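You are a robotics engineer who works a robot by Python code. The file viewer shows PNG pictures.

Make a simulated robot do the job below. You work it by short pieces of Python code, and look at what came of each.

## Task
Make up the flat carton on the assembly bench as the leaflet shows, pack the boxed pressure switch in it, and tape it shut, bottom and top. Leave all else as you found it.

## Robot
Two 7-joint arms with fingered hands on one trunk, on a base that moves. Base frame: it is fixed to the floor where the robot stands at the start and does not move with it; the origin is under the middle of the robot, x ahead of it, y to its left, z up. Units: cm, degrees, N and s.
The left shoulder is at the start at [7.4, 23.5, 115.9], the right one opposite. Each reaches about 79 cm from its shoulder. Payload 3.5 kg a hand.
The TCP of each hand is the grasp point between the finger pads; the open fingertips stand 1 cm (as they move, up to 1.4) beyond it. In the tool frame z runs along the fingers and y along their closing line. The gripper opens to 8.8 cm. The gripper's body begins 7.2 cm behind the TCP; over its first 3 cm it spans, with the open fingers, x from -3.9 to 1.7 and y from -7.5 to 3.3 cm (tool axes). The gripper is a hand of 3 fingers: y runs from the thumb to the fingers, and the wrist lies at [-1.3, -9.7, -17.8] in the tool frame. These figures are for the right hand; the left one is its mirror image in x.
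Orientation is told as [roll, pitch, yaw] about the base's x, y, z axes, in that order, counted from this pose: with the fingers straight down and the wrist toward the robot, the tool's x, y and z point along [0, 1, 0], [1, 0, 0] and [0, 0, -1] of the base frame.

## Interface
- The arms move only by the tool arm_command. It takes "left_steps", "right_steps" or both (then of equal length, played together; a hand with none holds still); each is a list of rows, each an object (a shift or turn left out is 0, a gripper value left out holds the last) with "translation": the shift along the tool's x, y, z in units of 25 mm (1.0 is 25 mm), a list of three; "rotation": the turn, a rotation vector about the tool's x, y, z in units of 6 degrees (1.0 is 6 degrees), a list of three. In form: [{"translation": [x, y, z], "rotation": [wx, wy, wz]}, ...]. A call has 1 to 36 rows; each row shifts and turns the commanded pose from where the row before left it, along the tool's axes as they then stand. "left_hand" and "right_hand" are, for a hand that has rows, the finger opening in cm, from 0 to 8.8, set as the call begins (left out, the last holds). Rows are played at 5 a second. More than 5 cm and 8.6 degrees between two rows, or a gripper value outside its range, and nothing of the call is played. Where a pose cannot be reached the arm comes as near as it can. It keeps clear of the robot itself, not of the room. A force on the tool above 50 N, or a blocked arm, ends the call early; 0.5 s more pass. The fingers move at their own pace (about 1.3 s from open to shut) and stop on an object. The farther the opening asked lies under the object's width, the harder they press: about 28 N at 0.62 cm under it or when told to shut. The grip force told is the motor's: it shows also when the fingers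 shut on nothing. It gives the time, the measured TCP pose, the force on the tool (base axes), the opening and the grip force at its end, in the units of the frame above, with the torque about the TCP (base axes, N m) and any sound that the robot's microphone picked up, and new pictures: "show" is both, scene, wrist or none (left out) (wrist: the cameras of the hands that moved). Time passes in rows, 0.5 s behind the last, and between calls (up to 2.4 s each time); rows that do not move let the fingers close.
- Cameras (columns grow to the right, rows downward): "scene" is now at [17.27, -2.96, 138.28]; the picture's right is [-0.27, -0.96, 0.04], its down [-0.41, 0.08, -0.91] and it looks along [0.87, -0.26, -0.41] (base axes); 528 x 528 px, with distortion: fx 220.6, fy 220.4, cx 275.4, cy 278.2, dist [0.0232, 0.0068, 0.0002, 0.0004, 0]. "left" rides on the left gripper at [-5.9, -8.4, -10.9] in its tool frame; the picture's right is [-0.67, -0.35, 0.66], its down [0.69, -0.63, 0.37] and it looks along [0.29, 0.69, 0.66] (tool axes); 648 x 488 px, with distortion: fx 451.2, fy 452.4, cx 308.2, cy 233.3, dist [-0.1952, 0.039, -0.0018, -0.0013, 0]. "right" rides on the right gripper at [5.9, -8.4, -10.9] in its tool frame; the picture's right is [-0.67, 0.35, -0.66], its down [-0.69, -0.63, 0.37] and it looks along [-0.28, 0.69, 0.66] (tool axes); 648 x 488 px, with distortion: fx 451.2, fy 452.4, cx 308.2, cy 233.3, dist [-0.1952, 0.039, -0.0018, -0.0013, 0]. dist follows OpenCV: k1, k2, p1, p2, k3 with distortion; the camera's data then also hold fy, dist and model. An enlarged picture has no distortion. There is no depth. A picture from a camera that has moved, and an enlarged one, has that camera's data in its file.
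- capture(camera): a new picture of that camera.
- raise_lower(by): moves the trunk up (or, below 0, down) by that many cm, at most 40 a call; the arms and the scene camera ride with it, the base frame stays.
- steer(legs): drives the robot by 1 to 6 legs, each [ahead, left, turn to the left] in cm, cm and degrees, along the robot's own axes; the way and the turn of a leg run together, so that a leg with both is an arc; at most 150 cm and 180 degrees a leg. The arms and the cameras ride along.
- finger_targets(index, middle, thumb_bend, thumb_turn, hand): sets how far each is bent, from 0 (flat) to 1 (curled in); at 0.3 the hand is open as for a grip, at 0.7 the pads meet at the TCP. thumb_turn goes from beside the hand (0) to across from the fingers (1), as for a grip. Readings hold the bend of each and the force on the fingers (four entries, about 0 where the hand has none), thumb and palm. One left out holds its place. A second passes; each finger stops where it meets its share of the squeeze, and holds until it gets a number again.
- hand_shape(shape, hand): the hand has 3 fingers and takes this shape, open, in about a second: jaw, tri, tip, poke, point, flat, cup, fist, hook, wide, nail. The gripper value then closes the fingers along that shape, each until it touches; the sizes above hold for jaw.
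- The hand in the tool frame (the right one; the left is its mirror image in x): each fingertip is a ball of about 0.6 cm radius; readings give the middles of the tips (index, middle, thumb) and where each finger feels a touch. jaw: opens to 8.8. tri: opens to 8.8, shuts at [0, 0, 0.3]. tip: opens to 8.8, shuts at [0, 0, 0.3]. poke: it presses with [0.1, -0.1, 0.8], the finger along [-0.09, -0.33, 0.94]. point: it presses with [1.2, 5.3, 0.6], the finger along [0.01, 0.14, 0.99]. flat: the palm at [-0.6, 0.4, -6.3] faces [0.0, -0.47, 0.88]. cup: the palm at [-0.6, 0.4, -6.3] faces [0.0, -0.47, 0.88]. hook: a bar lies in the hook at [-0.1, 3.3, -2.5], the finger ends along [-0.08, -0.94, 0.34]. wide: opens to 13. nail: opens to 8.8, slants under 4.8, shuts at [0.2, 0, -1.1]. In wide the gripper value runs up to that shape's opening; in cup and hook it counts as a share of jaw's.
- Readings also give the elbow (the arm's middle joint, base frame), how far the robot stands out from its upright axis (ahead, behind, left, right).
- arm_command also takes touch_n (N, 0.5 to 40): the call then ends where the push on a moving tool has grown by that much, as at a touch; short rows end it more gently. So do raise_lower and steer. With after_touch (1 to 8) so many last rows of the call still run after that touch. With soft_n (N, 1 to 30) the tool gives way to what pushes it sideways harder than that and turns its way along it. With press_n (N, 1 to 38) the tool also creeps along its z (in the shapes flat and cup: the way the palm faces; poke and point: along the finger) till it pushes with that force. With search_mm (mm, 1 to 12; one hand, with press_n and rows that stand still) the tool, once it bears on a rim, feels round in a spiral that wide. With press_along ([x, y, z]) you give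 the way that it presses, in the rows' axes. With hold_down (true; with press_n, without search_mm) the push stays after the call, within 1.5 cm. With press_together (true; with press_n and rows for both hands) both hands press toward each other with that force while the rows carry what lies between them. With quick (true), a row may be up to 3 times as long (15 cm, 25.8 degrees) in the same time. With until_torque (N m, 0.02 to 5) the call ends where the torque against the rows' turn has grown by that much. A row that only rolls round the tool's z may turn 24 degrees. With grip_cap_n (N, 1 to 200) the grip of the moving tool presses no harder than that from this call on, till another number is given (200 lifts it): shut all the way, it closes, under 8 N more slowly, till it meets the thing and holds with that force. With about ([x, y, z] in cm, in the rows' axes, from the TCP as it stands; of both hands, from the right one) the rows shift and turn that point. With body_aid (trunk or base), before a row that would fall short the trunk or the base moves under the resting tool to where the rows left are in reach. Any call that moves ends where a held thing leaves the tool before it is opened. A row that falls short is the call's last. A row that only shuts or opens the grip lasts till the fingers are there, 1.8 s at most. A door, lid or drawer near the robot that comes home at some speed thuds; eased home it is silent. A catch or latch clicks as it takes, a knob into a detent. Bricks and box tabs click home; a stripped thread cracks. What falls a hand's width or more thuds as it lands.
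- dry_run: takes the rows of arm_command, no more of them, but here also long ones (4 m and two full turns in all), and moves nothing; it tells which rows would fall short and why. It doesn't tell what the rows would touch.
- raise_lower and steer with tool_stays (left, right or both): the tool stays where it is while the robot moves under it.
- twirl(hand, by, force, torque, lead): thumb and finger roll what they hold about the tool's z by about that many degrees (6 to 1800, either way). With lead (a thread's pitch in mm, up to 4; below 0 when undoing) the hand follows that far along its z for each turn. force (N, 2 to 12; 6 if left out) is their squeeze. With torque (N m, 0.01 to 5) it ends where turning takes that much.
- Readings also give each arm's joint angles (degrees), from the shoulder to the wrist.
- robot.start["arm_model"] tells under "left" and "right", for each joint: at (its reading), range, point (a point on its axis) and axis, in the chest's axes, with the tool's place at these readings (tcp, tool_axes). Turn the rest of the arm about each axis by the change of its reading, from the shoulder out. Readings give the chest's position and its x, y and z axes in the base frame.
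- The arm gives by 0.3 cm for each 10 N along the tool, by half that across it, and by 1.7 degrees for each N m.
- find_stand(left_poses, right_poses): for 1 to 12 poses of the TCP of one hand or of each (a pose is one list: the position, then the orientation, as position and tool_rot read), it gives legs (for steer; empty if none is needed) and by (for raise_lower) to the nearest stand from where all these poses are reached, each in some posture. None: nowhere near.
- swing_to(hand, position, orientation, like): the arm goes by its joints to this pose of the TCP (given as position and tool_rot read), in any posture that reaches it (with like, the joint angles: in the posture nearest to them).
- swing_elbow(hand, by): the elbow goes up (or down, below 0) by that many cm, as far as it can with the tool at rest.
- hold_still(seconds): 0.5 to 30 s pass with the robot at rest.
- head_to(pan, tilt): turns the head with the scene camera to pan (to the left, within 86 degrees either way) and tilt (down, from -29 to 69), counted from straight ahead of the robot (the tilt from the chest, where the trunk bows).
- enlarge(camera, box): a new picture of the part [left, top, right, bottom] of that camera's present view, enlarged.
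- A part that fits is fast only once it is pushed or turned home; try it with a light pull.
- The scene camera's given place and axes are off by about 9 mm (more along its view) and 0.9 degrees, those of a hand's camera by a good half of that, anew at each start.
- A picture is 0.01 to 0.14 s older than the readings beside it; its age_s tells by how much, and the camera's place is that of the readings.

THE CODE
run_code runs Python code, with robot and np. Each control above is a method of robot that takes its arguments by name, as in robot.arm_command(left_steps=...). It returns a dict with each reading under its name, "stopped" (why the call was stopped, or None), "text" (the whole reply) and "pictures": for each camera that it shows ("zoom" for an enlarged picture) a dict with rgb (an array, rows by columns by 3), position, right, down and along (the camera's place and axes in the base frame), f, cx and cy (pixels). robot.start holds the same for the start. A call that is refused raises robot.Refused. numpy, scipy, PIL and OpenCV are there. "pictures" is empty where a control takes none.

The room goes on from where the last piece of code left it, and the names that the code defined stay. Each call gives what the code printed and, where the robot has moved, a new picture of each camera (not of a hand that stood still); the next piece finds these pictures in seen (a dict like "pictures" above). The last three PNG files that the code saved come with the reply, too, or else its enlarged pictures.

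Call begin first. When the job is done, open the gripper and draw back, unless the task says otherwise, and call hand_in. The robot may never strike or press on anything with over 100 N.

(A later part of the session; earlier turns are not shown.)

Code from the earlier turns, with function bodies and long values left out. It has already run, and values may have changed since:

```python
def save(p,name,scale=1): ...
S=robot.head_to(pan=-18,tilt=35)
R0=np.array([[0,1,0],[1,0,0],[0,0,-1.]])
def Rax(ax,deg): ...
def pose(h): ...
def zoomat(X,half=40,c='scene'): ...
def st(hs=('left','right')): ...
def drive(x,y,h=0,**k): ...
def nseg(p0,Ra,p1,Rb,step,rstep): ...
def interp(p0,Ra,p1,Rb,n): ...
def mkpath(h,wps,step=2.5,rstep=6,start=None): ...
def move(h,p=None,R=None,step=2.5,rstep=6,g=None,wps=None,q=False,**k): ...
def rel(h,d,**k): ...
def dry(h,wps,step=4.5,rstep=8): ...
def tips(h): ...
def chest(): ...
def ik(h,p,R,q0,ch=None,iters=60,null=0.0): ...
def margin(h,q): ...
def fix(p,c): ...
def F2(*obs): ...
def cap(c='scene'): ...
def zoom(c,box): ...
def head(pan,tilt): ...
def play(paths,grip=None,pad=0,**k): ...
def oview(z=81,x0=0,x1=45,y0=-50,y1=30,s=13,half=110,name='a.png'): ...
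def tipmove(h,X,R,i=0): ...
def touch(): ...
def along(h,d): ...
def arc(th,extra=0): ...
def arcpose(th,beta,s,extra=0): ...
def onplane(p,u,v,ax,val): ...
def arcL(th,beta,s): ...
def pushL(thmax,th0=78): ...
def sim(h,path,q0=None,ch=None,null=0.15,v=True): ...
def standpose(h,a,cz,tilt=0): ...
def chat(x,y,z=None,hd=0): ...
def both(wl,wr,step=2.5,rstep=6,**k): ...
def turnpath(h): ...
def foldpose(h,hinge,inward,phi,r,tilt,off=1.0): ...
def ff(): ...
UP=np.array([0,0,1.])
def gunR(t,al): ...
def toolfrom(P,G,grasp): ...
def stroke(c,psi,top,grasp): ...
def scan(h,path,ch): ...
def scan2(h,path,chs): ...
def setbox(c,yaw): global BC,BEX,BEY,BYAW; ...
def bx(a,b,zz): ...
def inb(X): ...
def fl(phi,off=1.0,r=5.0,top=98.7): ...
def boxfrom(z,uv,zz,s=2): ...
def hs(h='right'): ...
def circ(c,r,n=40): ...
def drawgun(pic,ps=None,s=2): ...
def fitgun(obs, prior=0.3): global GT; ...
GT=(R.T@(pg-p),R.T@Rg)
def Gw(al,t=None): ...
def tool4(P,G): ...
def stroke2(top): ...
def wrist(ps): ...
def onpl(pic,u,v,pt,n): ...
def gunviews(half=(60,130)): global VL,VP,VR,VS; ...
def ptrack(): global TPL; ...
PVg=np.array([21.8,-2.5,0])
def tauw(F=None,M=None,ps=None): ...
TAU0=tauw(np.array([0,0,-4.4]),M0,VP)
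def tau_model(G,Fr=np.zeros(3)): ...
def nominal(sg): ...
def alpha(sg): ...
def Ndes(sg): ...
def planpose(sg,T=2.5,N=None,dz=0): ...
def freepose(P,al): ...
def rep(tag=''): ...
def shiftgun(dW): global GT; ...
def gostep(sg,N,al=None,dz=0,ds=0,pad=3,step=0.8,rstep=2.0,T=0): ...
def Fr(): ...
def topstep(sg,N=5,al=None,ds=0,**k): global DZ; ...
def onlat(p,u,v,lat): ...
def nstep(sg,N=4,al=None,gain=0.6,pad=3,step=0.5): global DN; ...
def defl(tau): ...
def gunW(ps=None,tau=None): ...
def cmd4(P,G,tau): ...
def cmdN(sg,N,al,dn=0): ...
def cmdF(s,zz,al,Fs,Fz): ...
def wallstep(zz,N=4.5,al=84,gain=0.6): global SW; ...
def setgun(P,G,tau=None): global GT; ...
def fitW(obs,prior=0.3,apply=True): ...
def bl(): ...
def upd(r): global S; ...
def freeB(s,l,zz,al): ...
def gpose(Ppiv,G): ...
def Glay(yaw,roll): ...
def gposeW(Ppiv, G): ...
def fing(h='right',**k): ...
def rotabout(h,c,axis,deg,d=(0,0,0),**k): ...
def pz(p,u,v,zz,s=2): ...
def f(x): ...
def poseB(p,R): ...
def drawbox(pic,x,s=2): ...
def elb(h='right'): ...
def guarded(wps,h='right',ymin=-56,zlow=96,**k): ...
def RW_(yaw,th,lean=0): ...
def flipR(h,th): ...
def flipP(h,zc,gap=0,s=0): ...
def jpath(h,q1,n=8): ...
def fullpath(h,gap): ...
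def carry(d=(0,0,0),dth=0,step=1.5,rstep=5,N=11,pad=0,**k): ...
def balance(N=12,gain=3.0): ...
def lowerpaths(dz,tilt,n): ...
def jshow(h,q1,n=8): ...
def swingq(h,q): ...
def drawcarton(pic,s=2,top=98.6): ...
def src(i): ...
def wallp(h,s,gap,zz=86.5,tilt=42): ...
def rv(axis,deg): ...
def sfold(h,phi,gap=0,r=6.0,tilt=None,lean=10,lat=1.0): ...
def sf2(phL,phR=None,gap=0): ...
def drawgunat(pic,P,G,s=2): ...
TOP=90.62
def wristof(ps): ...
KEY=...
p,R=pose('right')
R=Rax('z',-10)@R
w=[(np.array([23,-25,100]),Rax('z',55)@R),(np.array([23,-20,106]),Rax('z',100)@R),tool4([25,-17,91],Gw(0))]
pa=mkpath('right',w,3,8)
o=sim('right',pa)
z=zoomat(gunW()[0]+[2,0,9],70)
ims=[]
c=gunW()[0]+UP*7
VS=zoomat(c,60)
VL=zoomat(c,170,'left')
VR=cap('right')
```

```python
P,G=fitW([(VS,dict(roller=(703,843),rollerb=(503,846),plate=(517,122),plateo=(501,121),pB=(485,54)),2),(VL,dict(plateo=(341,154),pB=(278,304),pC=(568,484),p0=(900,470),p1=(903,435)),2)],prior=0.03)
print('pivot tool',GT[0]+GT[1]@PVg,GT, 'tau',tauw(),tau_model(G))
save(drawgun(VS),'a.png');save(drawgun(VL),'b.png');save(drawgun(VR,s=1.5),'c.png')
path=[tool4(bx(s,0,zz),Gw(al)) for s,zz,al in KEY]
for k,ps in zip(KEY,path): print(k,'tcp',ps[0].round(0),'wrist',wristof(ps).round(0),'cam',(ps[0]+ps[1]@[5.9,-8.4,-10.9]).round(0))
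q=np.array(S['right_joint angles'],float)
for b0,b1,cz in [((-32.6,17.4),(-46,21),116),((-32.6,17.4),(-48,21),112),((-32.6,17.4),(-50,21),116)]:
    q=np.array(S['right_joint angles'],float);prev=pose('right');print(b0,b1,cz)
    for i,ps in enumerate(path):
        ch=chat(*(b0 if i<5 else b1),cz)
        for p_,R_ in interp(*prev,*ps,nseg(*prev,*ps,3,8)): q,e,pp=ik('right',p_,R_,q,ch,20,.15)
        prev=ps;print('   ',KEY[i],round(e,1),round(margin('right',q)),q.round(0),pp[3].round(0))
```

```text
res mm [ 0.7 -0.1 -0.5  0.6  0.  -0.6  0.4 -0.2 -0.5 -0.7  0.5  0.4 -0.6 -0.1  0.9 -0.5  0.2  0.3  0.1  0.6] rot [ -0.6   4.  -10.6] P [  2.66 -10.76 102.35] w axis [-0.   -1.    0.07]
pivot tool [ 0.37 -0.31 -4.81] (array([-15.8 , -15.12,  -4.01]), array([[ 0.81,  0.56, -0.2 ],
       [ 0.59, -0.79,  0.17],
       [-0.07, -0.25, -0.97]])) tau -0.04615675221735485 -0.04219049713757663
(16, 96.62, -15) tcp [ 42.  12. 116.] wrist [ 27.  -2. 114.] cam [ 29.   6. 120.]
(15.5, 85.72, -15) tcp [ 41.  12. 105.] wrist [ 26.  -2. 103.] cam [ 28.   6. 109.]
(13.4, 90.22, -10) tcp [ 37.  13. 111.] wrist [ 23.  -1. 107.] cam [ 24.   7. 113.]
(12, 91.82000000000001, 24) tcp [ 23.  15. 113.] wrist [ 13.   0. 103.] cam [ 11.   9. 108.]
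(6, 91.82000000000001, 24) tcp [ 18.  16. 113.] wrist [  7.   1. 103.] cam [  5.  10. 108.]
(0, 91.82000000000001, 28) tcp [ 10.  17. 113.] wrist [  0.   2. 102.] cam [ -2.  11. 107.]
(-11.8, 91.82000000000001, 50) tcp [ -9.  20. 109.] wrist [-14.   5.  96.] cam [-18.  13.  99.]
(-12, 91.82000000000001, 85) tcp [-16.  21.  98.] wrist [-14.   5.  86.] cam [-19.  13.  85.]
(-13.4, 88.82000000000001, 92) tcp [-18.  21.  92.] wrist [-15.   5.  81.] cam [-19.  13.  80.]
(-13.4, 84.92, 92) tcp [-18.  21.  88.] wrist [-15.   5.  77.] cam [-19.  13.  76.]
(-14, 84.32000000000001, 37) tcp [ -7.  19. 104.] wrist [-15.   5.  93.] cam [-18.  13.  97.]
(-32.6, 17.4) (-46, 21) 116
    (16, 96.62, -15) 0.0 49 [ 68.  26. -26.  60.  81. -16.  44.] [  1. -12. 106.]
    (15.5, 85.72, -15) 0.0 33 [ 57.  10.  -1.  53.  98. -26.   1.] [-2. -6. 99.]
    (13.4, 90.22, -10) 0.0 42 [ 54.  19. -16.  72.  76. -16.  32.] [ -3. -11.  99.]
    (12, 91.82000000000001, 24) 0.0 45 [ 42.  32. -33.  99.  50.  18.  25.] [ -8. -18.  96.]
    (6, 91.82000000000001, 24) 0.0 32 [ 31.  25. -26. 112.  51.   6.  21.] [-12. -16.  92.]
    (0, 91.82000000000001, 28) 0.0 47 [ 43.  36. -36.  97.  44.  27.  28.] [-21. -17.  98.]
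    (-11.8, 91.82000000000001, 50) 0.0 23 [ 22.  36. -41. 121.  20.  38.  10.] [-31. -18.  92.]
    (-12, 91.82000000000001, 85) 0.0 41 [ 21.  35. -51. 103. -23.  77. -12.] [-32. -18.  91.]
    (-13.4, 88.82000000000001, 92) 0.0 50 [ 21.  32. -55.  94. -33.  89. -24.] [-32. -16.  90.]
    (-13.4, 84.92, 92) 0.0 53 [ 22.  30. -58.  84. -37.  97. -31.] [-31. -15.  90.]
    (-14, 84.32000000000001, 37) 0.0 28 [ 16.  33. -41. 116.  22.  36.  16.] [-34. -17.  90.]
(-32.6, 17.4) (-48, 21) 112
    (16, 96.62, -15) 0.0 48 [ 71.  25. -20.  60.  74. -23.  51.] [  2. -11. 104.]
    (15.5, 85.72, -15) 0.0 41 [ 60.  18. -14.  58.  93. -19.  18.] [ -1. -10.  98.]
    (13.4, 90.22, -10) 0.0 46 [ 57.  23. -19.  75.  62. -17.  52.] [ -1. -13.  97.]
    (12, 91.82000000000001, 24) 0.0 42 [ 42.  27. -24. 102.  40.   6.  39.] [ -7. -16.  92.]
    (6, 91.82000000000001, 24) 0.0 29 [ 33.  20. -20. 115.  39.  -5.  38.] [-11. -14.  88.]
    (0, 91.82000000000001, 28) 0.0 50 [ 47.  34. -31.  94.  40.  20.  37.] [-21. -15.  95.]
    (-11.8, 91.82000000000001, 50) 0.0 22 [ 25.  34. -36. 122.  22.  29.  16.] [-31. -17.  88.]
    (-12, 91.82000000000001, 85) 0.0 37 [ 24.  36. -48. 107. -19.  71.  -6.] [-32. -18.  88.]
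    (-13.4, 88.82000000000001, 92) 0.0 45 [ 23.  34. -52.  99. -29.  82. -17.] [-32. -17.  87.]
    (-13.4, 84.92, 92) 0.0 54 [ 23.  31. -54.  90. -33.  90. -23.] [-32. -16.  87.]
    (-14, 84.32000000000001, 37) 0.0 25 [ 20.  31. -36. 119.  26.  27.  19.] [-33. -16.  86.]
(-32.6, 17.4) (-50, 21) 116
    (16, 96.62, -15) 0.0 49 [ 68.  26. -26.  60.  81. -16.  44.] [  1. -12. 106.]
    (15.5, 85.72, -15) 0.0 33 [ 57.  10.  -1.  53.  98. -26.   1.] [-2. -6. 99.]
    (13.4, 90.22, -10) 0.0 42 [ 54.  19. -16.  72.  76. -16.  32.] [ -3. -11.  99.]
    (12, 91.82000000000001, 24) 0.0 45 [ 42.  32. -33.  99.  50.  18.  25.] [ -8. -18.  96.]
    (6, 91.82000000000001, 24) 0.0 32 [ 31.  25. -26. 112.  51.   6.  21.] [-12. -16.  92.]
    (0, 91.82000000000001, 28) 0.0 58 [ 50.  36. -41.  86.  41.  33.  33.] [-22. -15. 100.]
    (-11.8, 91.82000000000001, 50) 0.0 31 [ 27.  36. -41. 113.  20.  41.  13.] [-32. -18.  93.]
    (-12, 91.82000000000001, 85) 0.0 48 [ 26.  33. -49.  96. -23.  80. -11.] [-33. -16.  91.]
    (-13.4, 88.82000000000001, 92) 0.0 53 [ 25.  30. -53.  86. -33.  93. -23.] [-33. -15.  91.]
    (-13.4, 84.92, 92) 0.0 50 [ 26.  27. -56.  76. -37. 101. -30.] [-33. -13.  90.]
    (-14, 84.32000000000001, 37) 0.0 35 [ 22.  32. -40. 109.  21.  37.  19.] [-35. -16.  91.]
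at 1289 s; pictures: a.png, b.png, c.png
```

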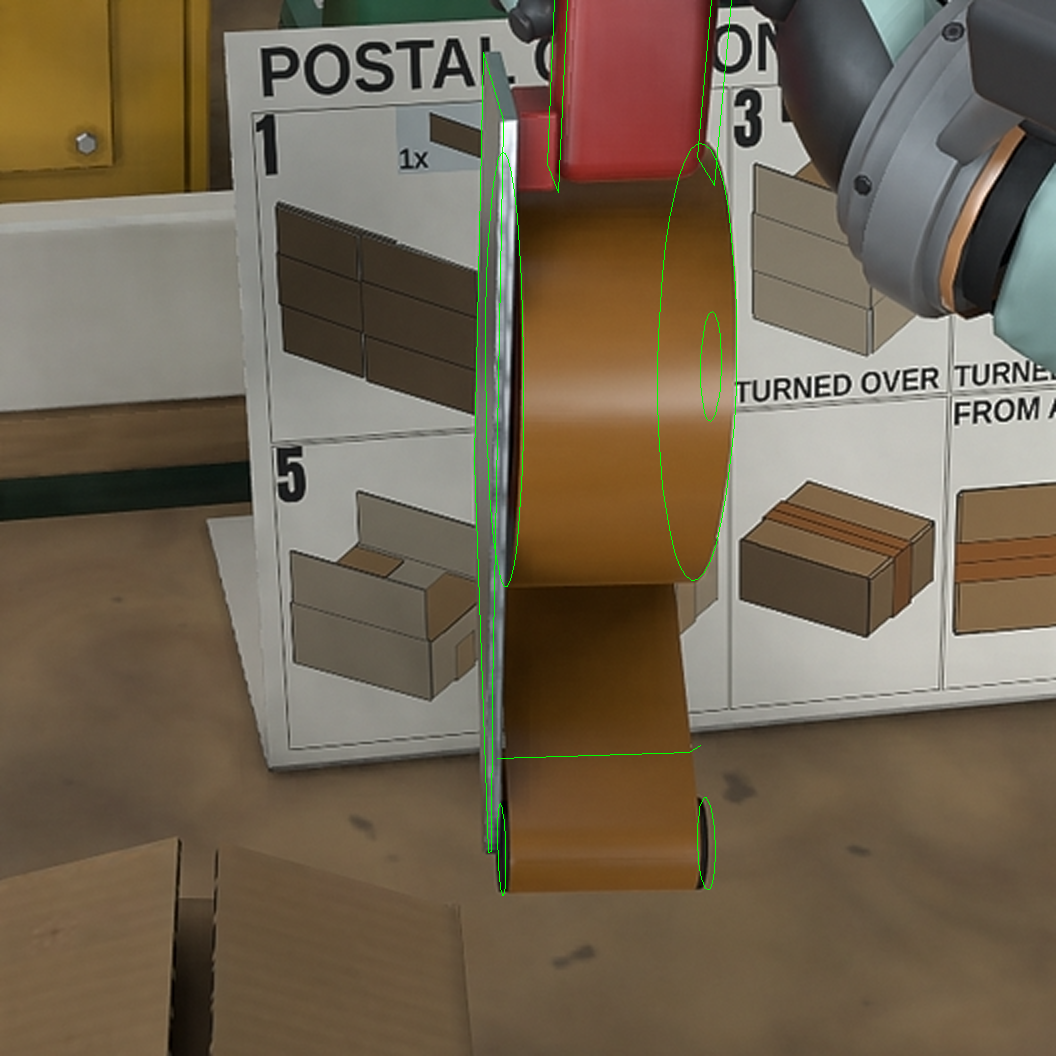

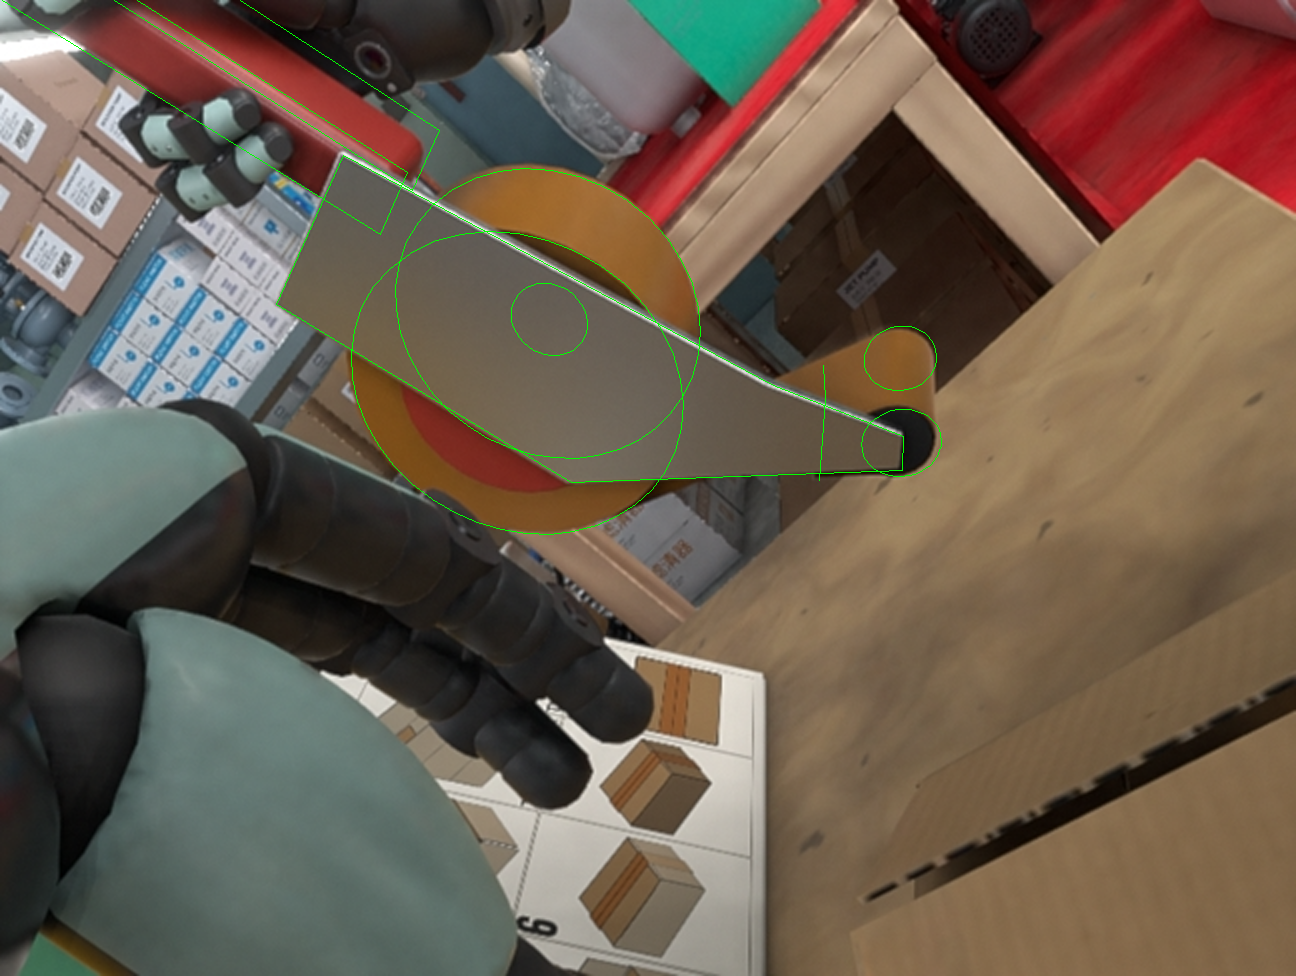

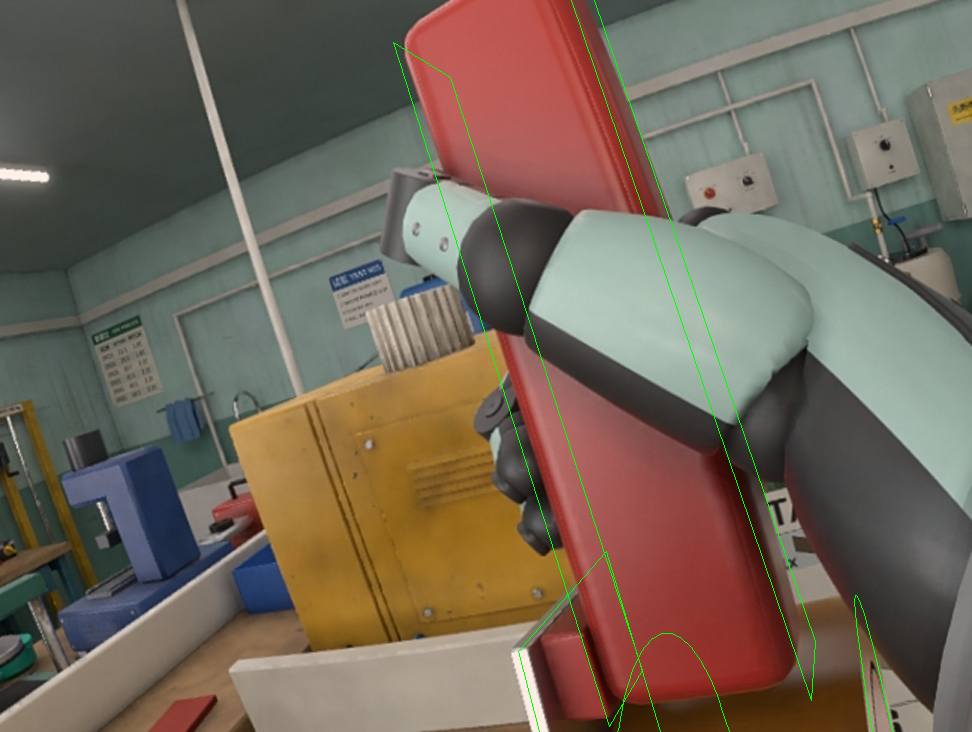

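```python
TAU0_old=TAU0
upd(robot.raise_lower(by=-2))
w=[freeB(15.5,0,TOP+8,-15),freeB(15.3,0,TOP-4.7,-15)]
dry('right',w)
move('left',[26,33,101],Rax('z',5)@Rax('x',-25)@Rax('z',-90)@R0,q=True)
move('right',wps=w[:1],rstep=3.5,step=1.5,q=True)
move('right',wps=w[1:],rstep=3,step=1.0,pad=2,touch_n=3.5);rep();print(S['right_joint angles'])
c=gunW()[0]+UP*6
VS=zoomat(c+UP*3,55);VL=zoomat(c,170,'left');VR=cap('right')
save(drawgun(VS),'a.png');save(drawgun(VL),'b.png')
```

```text
every row is in reach
right fingertips at the last pose, as now bent (base frame): [[230.2, -21.1, 105.7], [230.3, -21.2, 104.6], [231.8, -20.4, 110.8]]
right p [ 40.99  12.21 105.55] rpy [ 81.8 -20.3 -18.9] F [ 0.04  0.73 -4.7 ] M [ 0.17 -0.13 -0.04] w 3.98 gf 56.7 elb [ -1. -11. 100.]
 P [15.44  0.   85.96] al -14.6 F(s,l,z) [ 0.1 -0.3  0.2] tau 0.03 L [-0.   0.2  0.1] ff [32.0, 10.9, 0.0, 0.0, 28.2, 42.8] 
[57.9, 20.4, -21.0, 60.5, 100.7, -13.6, 12.1]
at 1302 s; pictures: scene, right, left, a.png, b.png
```

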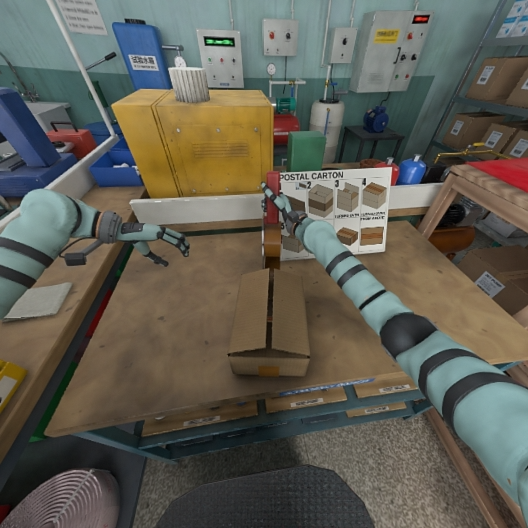

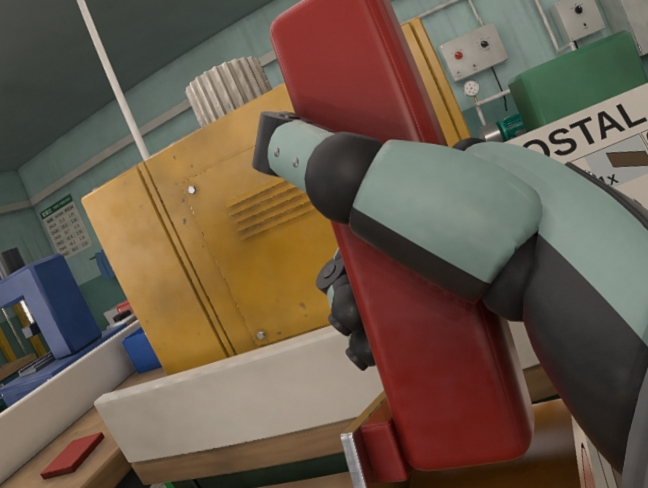

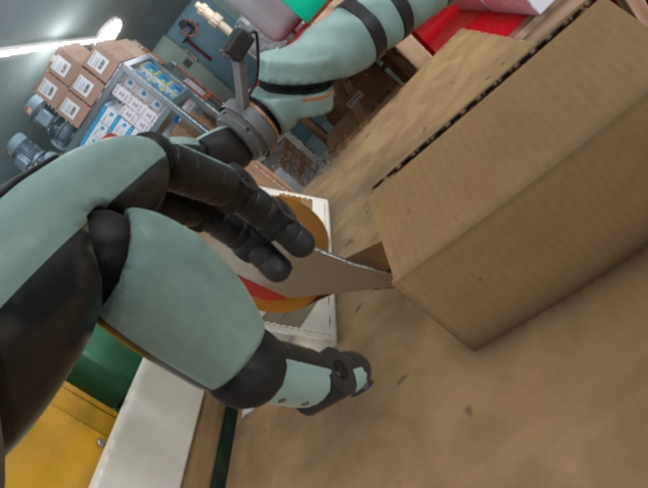

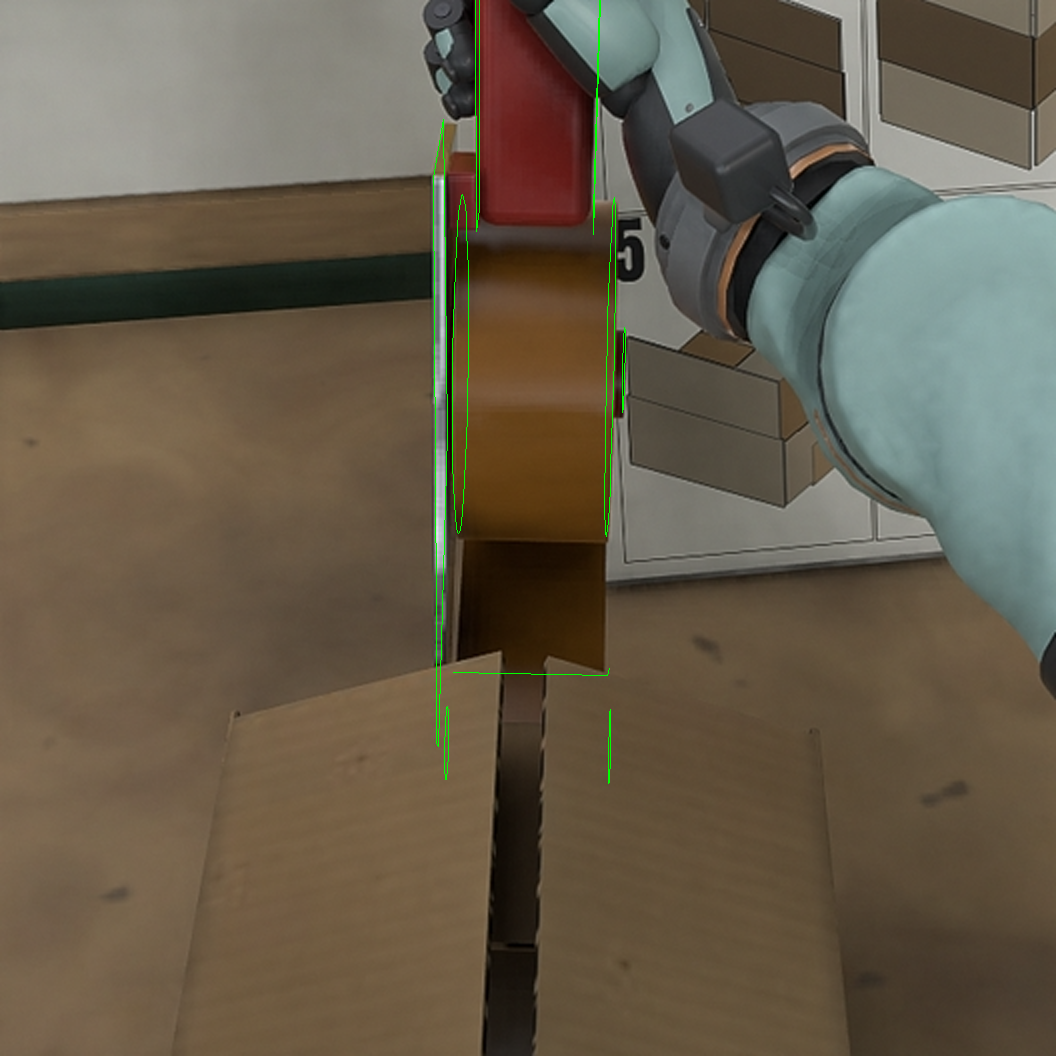

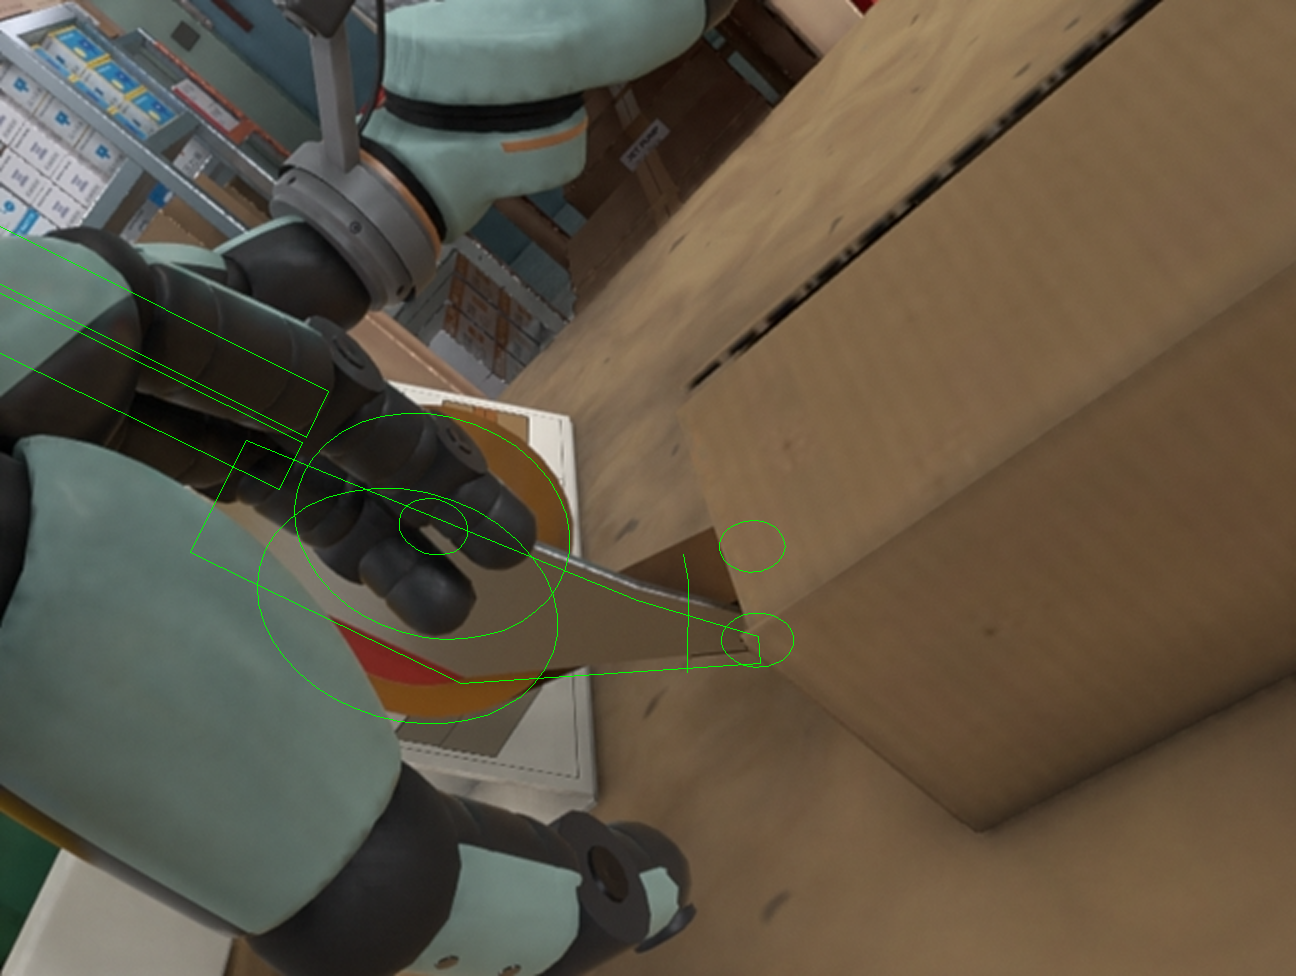

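```python
shiftgun(-0.45*BEX-0.1*UP)
RH=Rax('z',BYAW-90)@R0
move('left',wps=[([16,30,102],Rax('z',-92)@R0),(bx(-5,4,TOP+8),RH),(bx(-5,0,TOP+5),RH)],g=4.4,step=1.8,pad=1);print(inb(tips('left')))
move('left',bx(-5,0,TOP+1.1),RH,step=.45,pad=2);ff()
move('left',None,None,pad=5,press_n=16,hold_down=True);ff();print(inb(tips('left')))
z=zoomat(bx(4,0,TOP+2),62);save(drawgun(z),'a.png');rep()
```

```text
left p [10.84 12.12 95.68] rpy [ -0.2   0.1 -98.4] F [0.   0.32 0.4 ] M [-0.03 -0.01 -0.02] w 4.31 gf 0.1 elb [  2.  48. 108.]
[[-5.46 -2.96 95.35]
 [-4.03 -2.87 95.32]
 [-4.98  2.74 95.53]]
left p [10.81 12.23 91.95] rpy [  0.2   0.  -99. ] F [-0.13 -0.38  5.2 ] M [0.   0.   0.03] w 4.34 gf 0.0 elb [  2.  47. 105.]
ff [0.0, 2.6, 0.0, 0.1, 2.5, 0.1] [31.6, 10.7, 0.0, 0.0, 28.4, 43.0]
left p [10.82 12.21 91.43] rpy [  0.3  -0.1 -98.9] F [-1.81 -0.65 15.3 ] M [-0.04  0.04  0.  ] w 4.5 gf 0.0 elb [  2.  48. 105.]
ff [2.8, 5.9, 0.0, 0.1, 7.2, 0.0] [31.4, 10.9, 0.0, 0.0, 28.0, 42.6]
[[-5.52 -2.87 91.1 ]
 [-3.96 -2.91 91.07]
 [-4.92  2.88 91.31]]
 P [15.01 -0.18 85.94] al -15.5 F(s,l,z) [ 0.1 -0.1  0.4] tau 0.03 L [-0.1 -0.4 11. ] ff [31.4, 10.9, 0.0, 0.0, 28.0, 42.6]
at 1310 s; pictures: scene, left, a.png
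```

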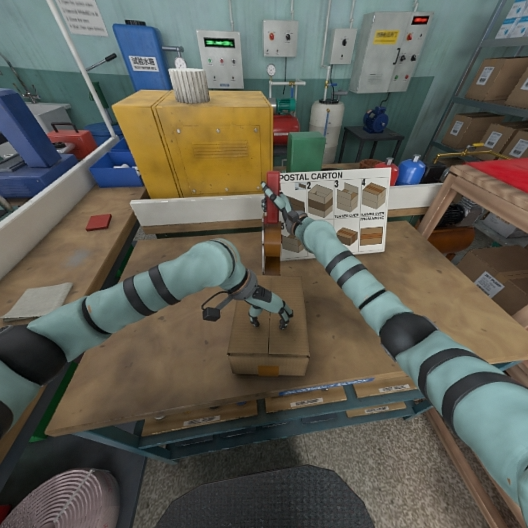

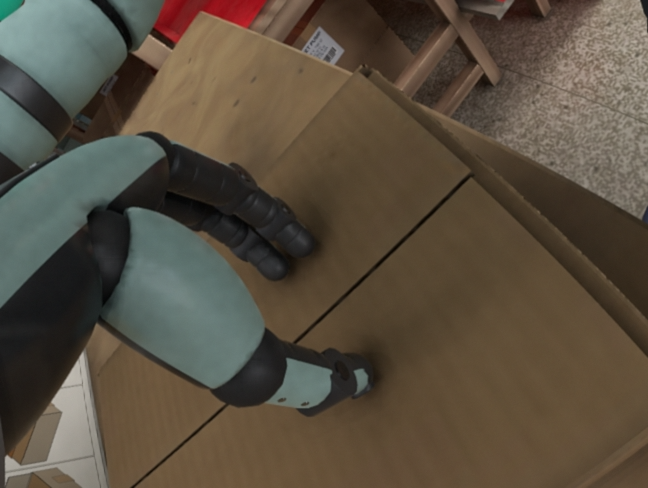

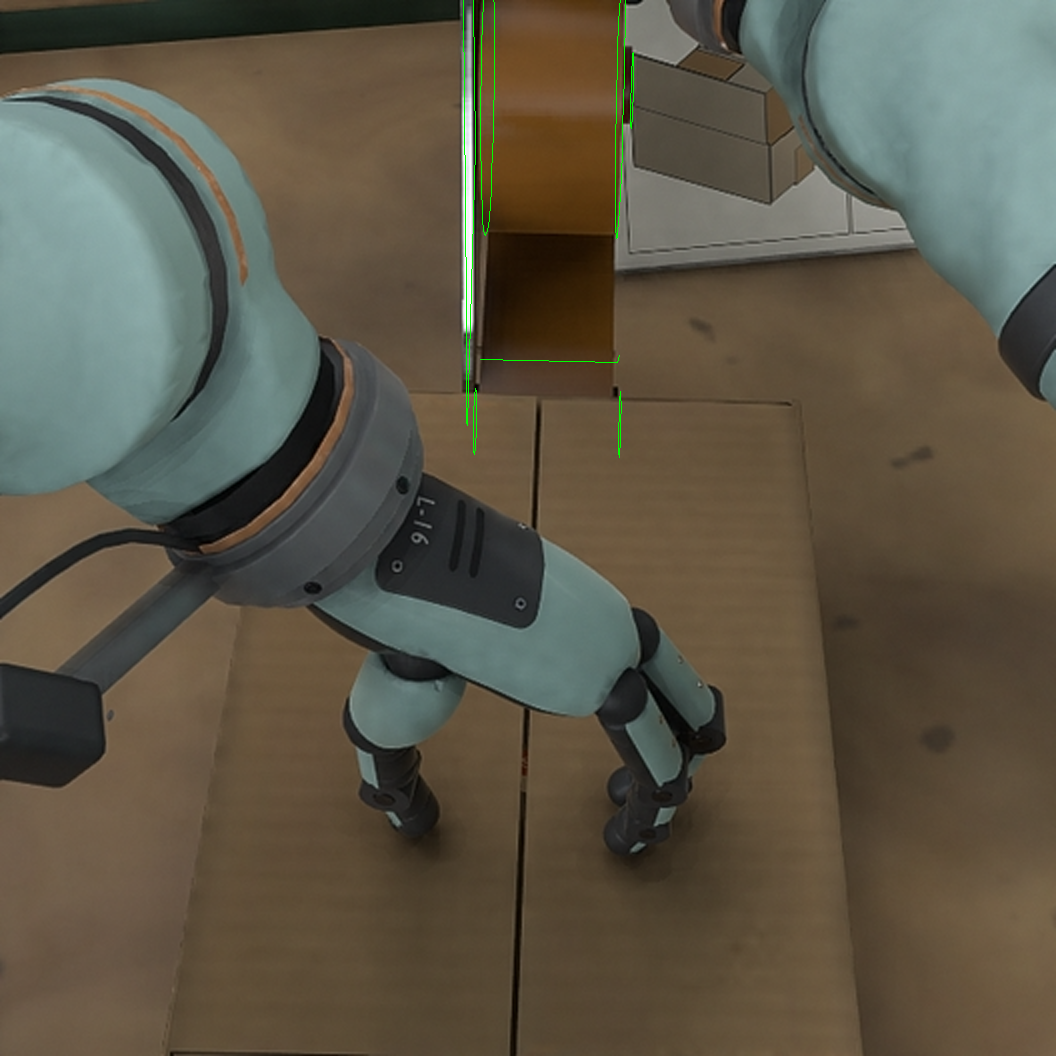

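```python
LAT=0.1
log=[]
def farstep(s,zz,al=-15,pad=3,step=0.4):
    # plain position command for the unloaded gun
    move('right',*freeB(s,LAT,zz,al),step=step,rstep=1.8,q=True,pad=pad);rep((round(s,2),round(zz,2),al));log.append((s,zz,al,Fr(),tauw()))
for s in [13.9,13.4,12.9,12.4,11.9,11.4]:
    farstep(s,TOP-4.9,step=0.6)
    if Fr()[0]>2.0: break
z=zoomat(bx(13,0,TOP+3),35);save(drawgun(z),'a.png')
```

```text
(13.9, 85.72, -15) P [13.99  0.14 85.72] al -14.8 F(s,l,z) [0.4 0.  0.4] tau 0.05 L [ 0.  -1.2 15.7] ff [31.5, 10.7, 0.0, 0.0, 27.8, 42.6] 
(13.4, 85.72, -15) P [13.74  0.1  85.51] al -14.0 F(s,l,z) [ 0.5 -0.3  0.5] tau 0.04 L [ 0.3 -1.3 15.4] ff [31.1, 10.6, 0.1, 0.0, 27.6, 42.1] 
(12.9, 85.72, -15) P [14.25 -0.09 85.32] al -10.9 F(s,l,z) [ 1.5 -0.1 -0. ] tau 0.39 L [-0.4 -1.3 15.6] ff [31.0, 10.4, 0.0, 0.0, 28.5, 39.9] 
(12.4, 85.72, -15) P [14.04  0.36 85.09] al -10.5 F(s,l,z) [ 2.3 -0.3  0.2] tau 0.45 L [-0.5 -0.7 16.2] ff [28.9, 10.4, 0.0, 0.1, 26.9, 38.2]
at 1316 s; pictures: scene, right, a.png
```

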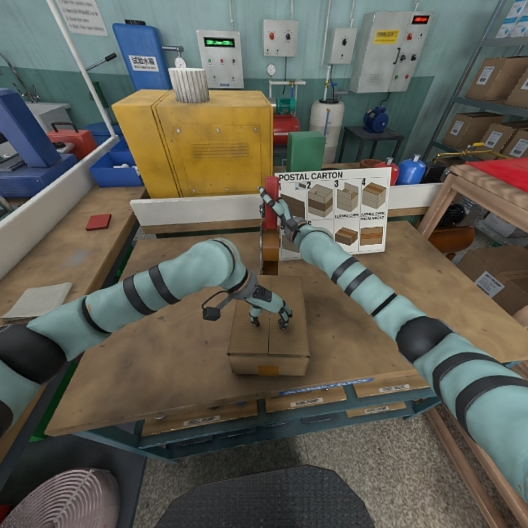

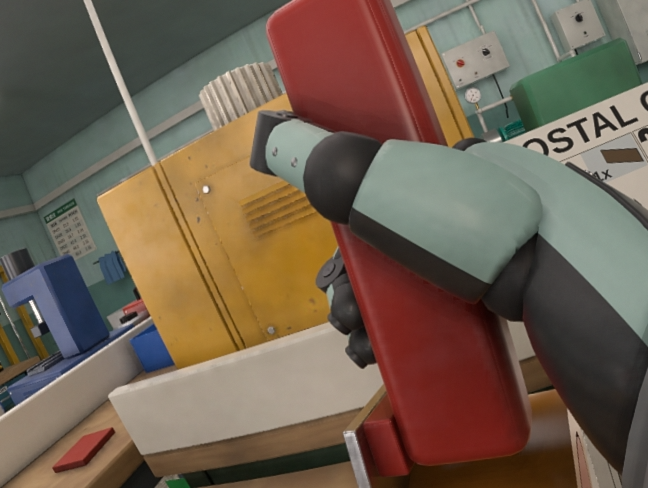

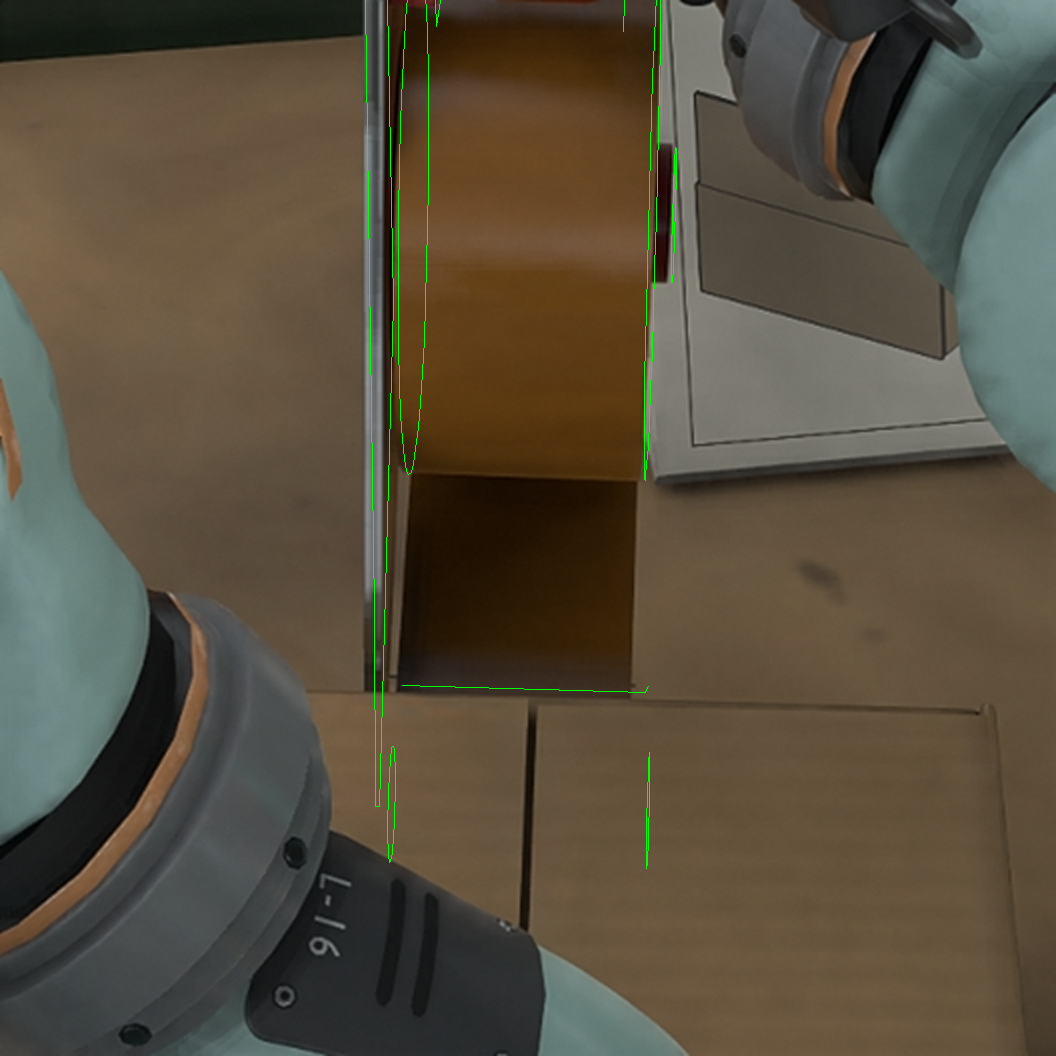

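```python
P_,G_=gunW(tau=0.03)   # unloaded shape
p,R=pose('right');KG=11.5;KGN=7.0
setgun(P_,G_,tau=0.03);rep('KG')
P,G=gunW();shiftgun((13.3-inb(P)[0])*BEX+0.1*BEY);rep('recal')
LAT=0.05
SWF=13.3
def fstep(zz,N=4.2,al=-15,gain=0.5,pad=3):
    global SWF
    move('right',*cmdF(SWF,zz,al,N,0),step=0.45,rstep=1.6,q=True,pad=pad);rep((round(zz,2),round(SWF,2)))
    c=0.05+0.55*np.cos(np.radians(al-6.5))**2
    SWF-=np.clip(gain*c*(N-Fr()[0]),-0.3,0.3)
for N in [3.2,4.3,4.3]: fstep(TOP-4.95,N)
for dz in [4.4,3.8,3.2]: fstep(TOP-dz,4.3)
z=zoomat(bx(13,0,TOP+3),35);save(drawgun(z),'a.png')
```

```text
KG P [13.28  0.36 85.34] al -12.6 F(s,l,z) [ 2.3 -0.3  0.2] tau 0.45 L [-0.5 -0.7 16.2] ff [28.9, 10.4, 0.0, 0.1, 26.9, 38.2] 
recal P [13.3   0.46 85.34] al -12.5 F(s,l,z) [ 2.3 -0.3  0.2] tau 0.45 L [-0.5 -0.7 16.2] ff [28.9, 10.4, 0.0, 0.1, 26.9, 38.2] 
(85.67, 13.3) P [13.28  0.02 85.69] al -15.3 F(s,l,z) [2.4 0.2 0.3] tau 0.48 L [-0.3  1.1 15.2] ff [28.9, 10.5, 0.1, 0.0, 26.9, 38.0] 
HEARD rip
(85.67, np.float64(13.09)) P [12.86  0.05 85.79] al -15.6 F(s,l,z) [3.7 0.  0.1] tau 0.70 L [ 0.4  1.5 15.9] ff [27.5, 10.0, 0.0, 0.1, 26.0, 34.7] 
(85.67, np.float64(12.93)) P [12.83 -0.01 85.72] al -15.3 F(s,l,z) [ 4.1 -0.1  0.3] tau 0.81 L [ 1.  -0.3 16.2] ff [28.8, 10.0, 0.1, 0.0, 28.8, 34.9] 
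(86.22, np.float64(12.88)) P [12.67  0.01 86.26] al -15.5 F(s,l,z) [3.9 0.  0.1] tau 0.78 L [ 0.5 -0.5 16.3] ff [27.7, 10.0, 0.1, 0.0, 26.9, 34.1] 
(86.82, np.float64(12.78)) P [12.57  0.2  86.98] al -15.7 F(s,l,z) [ 3.5 -0.1 -0.4] tau 0.71 L [ 0.3  0.6 16. ] ff [27.7, 10.0, 0.0, 0.0, 26.5, 34.1] 
HEARD rip
(87.42, np.float64(12.57)) P [12.5  -0.   87.38] al -15.1 F(s,l,z) [3.9 0.  0.5] tau 0.78 L [ 0.6 -1.3 16.2] ff [27.3, 10.1, 0.0, 0.1, 26.6, 33.8]
at 1325 s; pictures: scene, right, a.png
```

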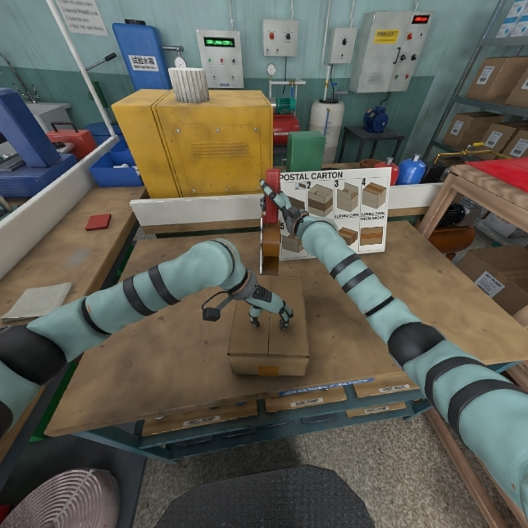

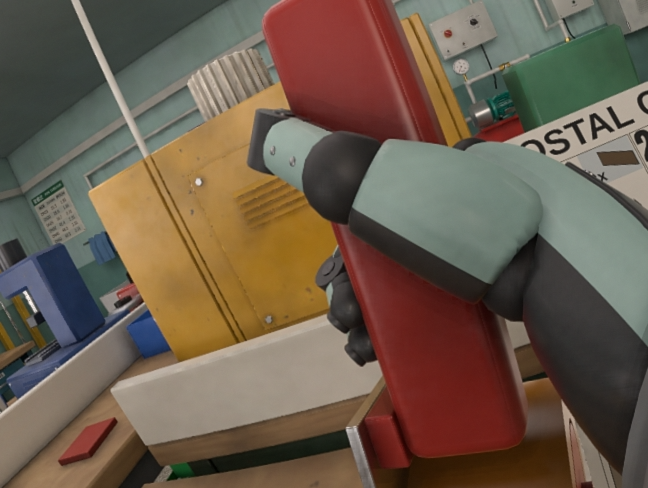

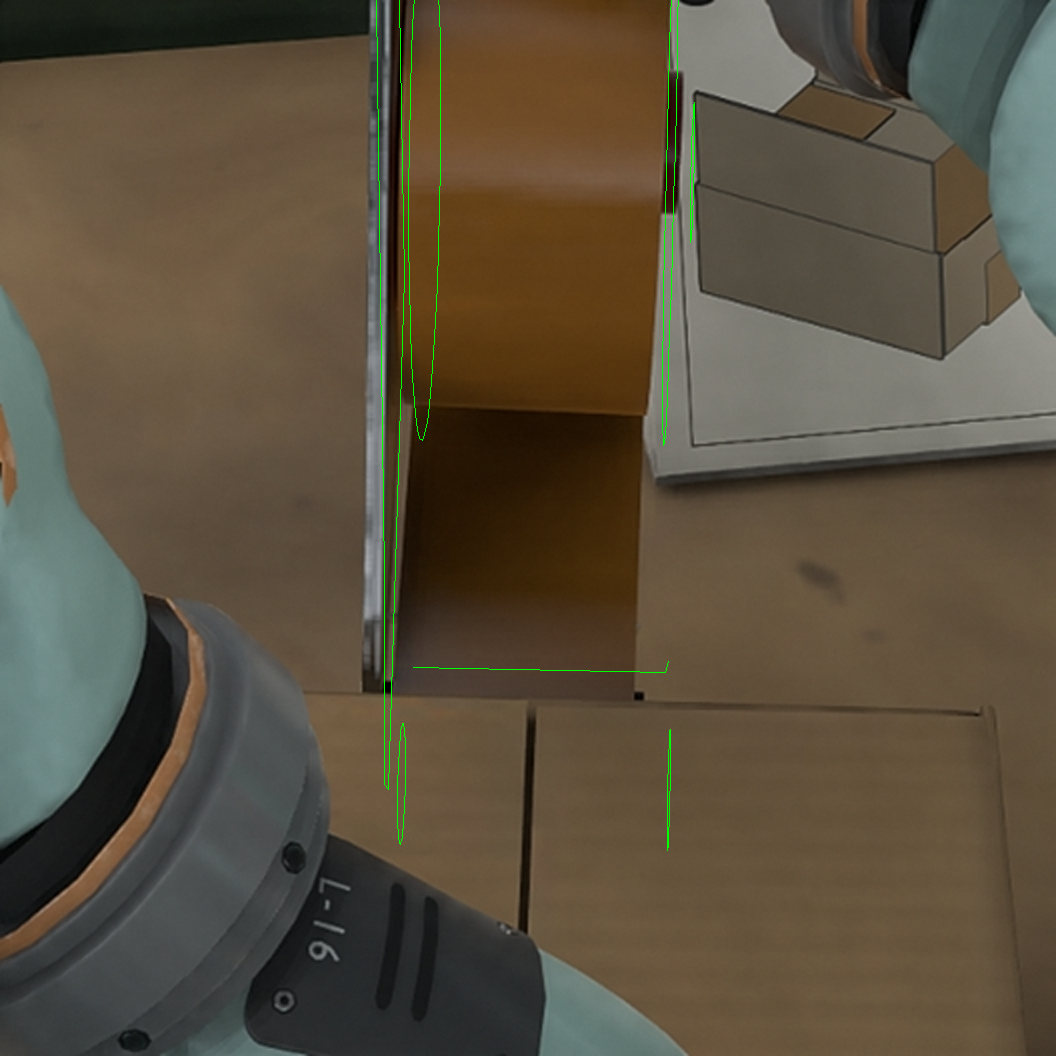

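```python
shiftgun(0.8*BEX+0.42*BEY+0.4*UP);rep('recal');SWF=13.25
for dz,lat in [(2.2,0.3),(1.6,0.2),(1.0,0.1),(0.6,0.1)]:
    LAT=lat;fstep(TOP-dz,4.2,al=-14+2*(2.2-dz))
z=zoomat(bx(13,0,TOP+3),35);save(drawgun(z),'a.png')
```

```text
recal P [13.38  0.41 87.8 ] al -13.5 F(s,l,z) [3.9 0.  0.5] tau 0.82 L [ 0.6 -1.3 16.2] ff [27.3, 10.1, 0.0, 0.1, 26.6, 33.8] 
(88.42, 13.25) P [13.37  0.34 88.47] al -14.4 F(s,l,z) [ 4.3 -0.2 -0. ] tau 0.87 L [ 0.4 -0.4 15.3] ff [28.5, 10.2, 0.1, 0.0, 29.5, 35.2] 
(89.02, np.float64(13.26)) P [13.13  0.1  88.87] al -12.6 F(s,l,z) [3.9 0.2 0.2] tau 0.89 L [-0.4  0.3 15.7] ff [28.1, 10.1, 0.1, 0.0, 28.0, 34.2] 
HEARD rip
(89.62, np.float64(13.17)) P [13.15  0.13 89.77] al -12.1 F(s,l,z) [ 3.6 -0.2  0.1] tau 0.74 L [ 0.2 -0.3 16.3] ff [27.1, 9.8, 0.0, 0.0, 27.0, 34.7] 
(90.02, np.float64(13.02)) P [12.88  0.18 90.1 ] al -11.0 F(s,l,z) [4.1 0.1 0.2] tau 0.79 L [ 0.5  0.3 16.3] ff [27.4, 10.7, 0.0, 0.0, 27.0, 34.9]
at 1330 s; pictures: scene, right, a.png
```

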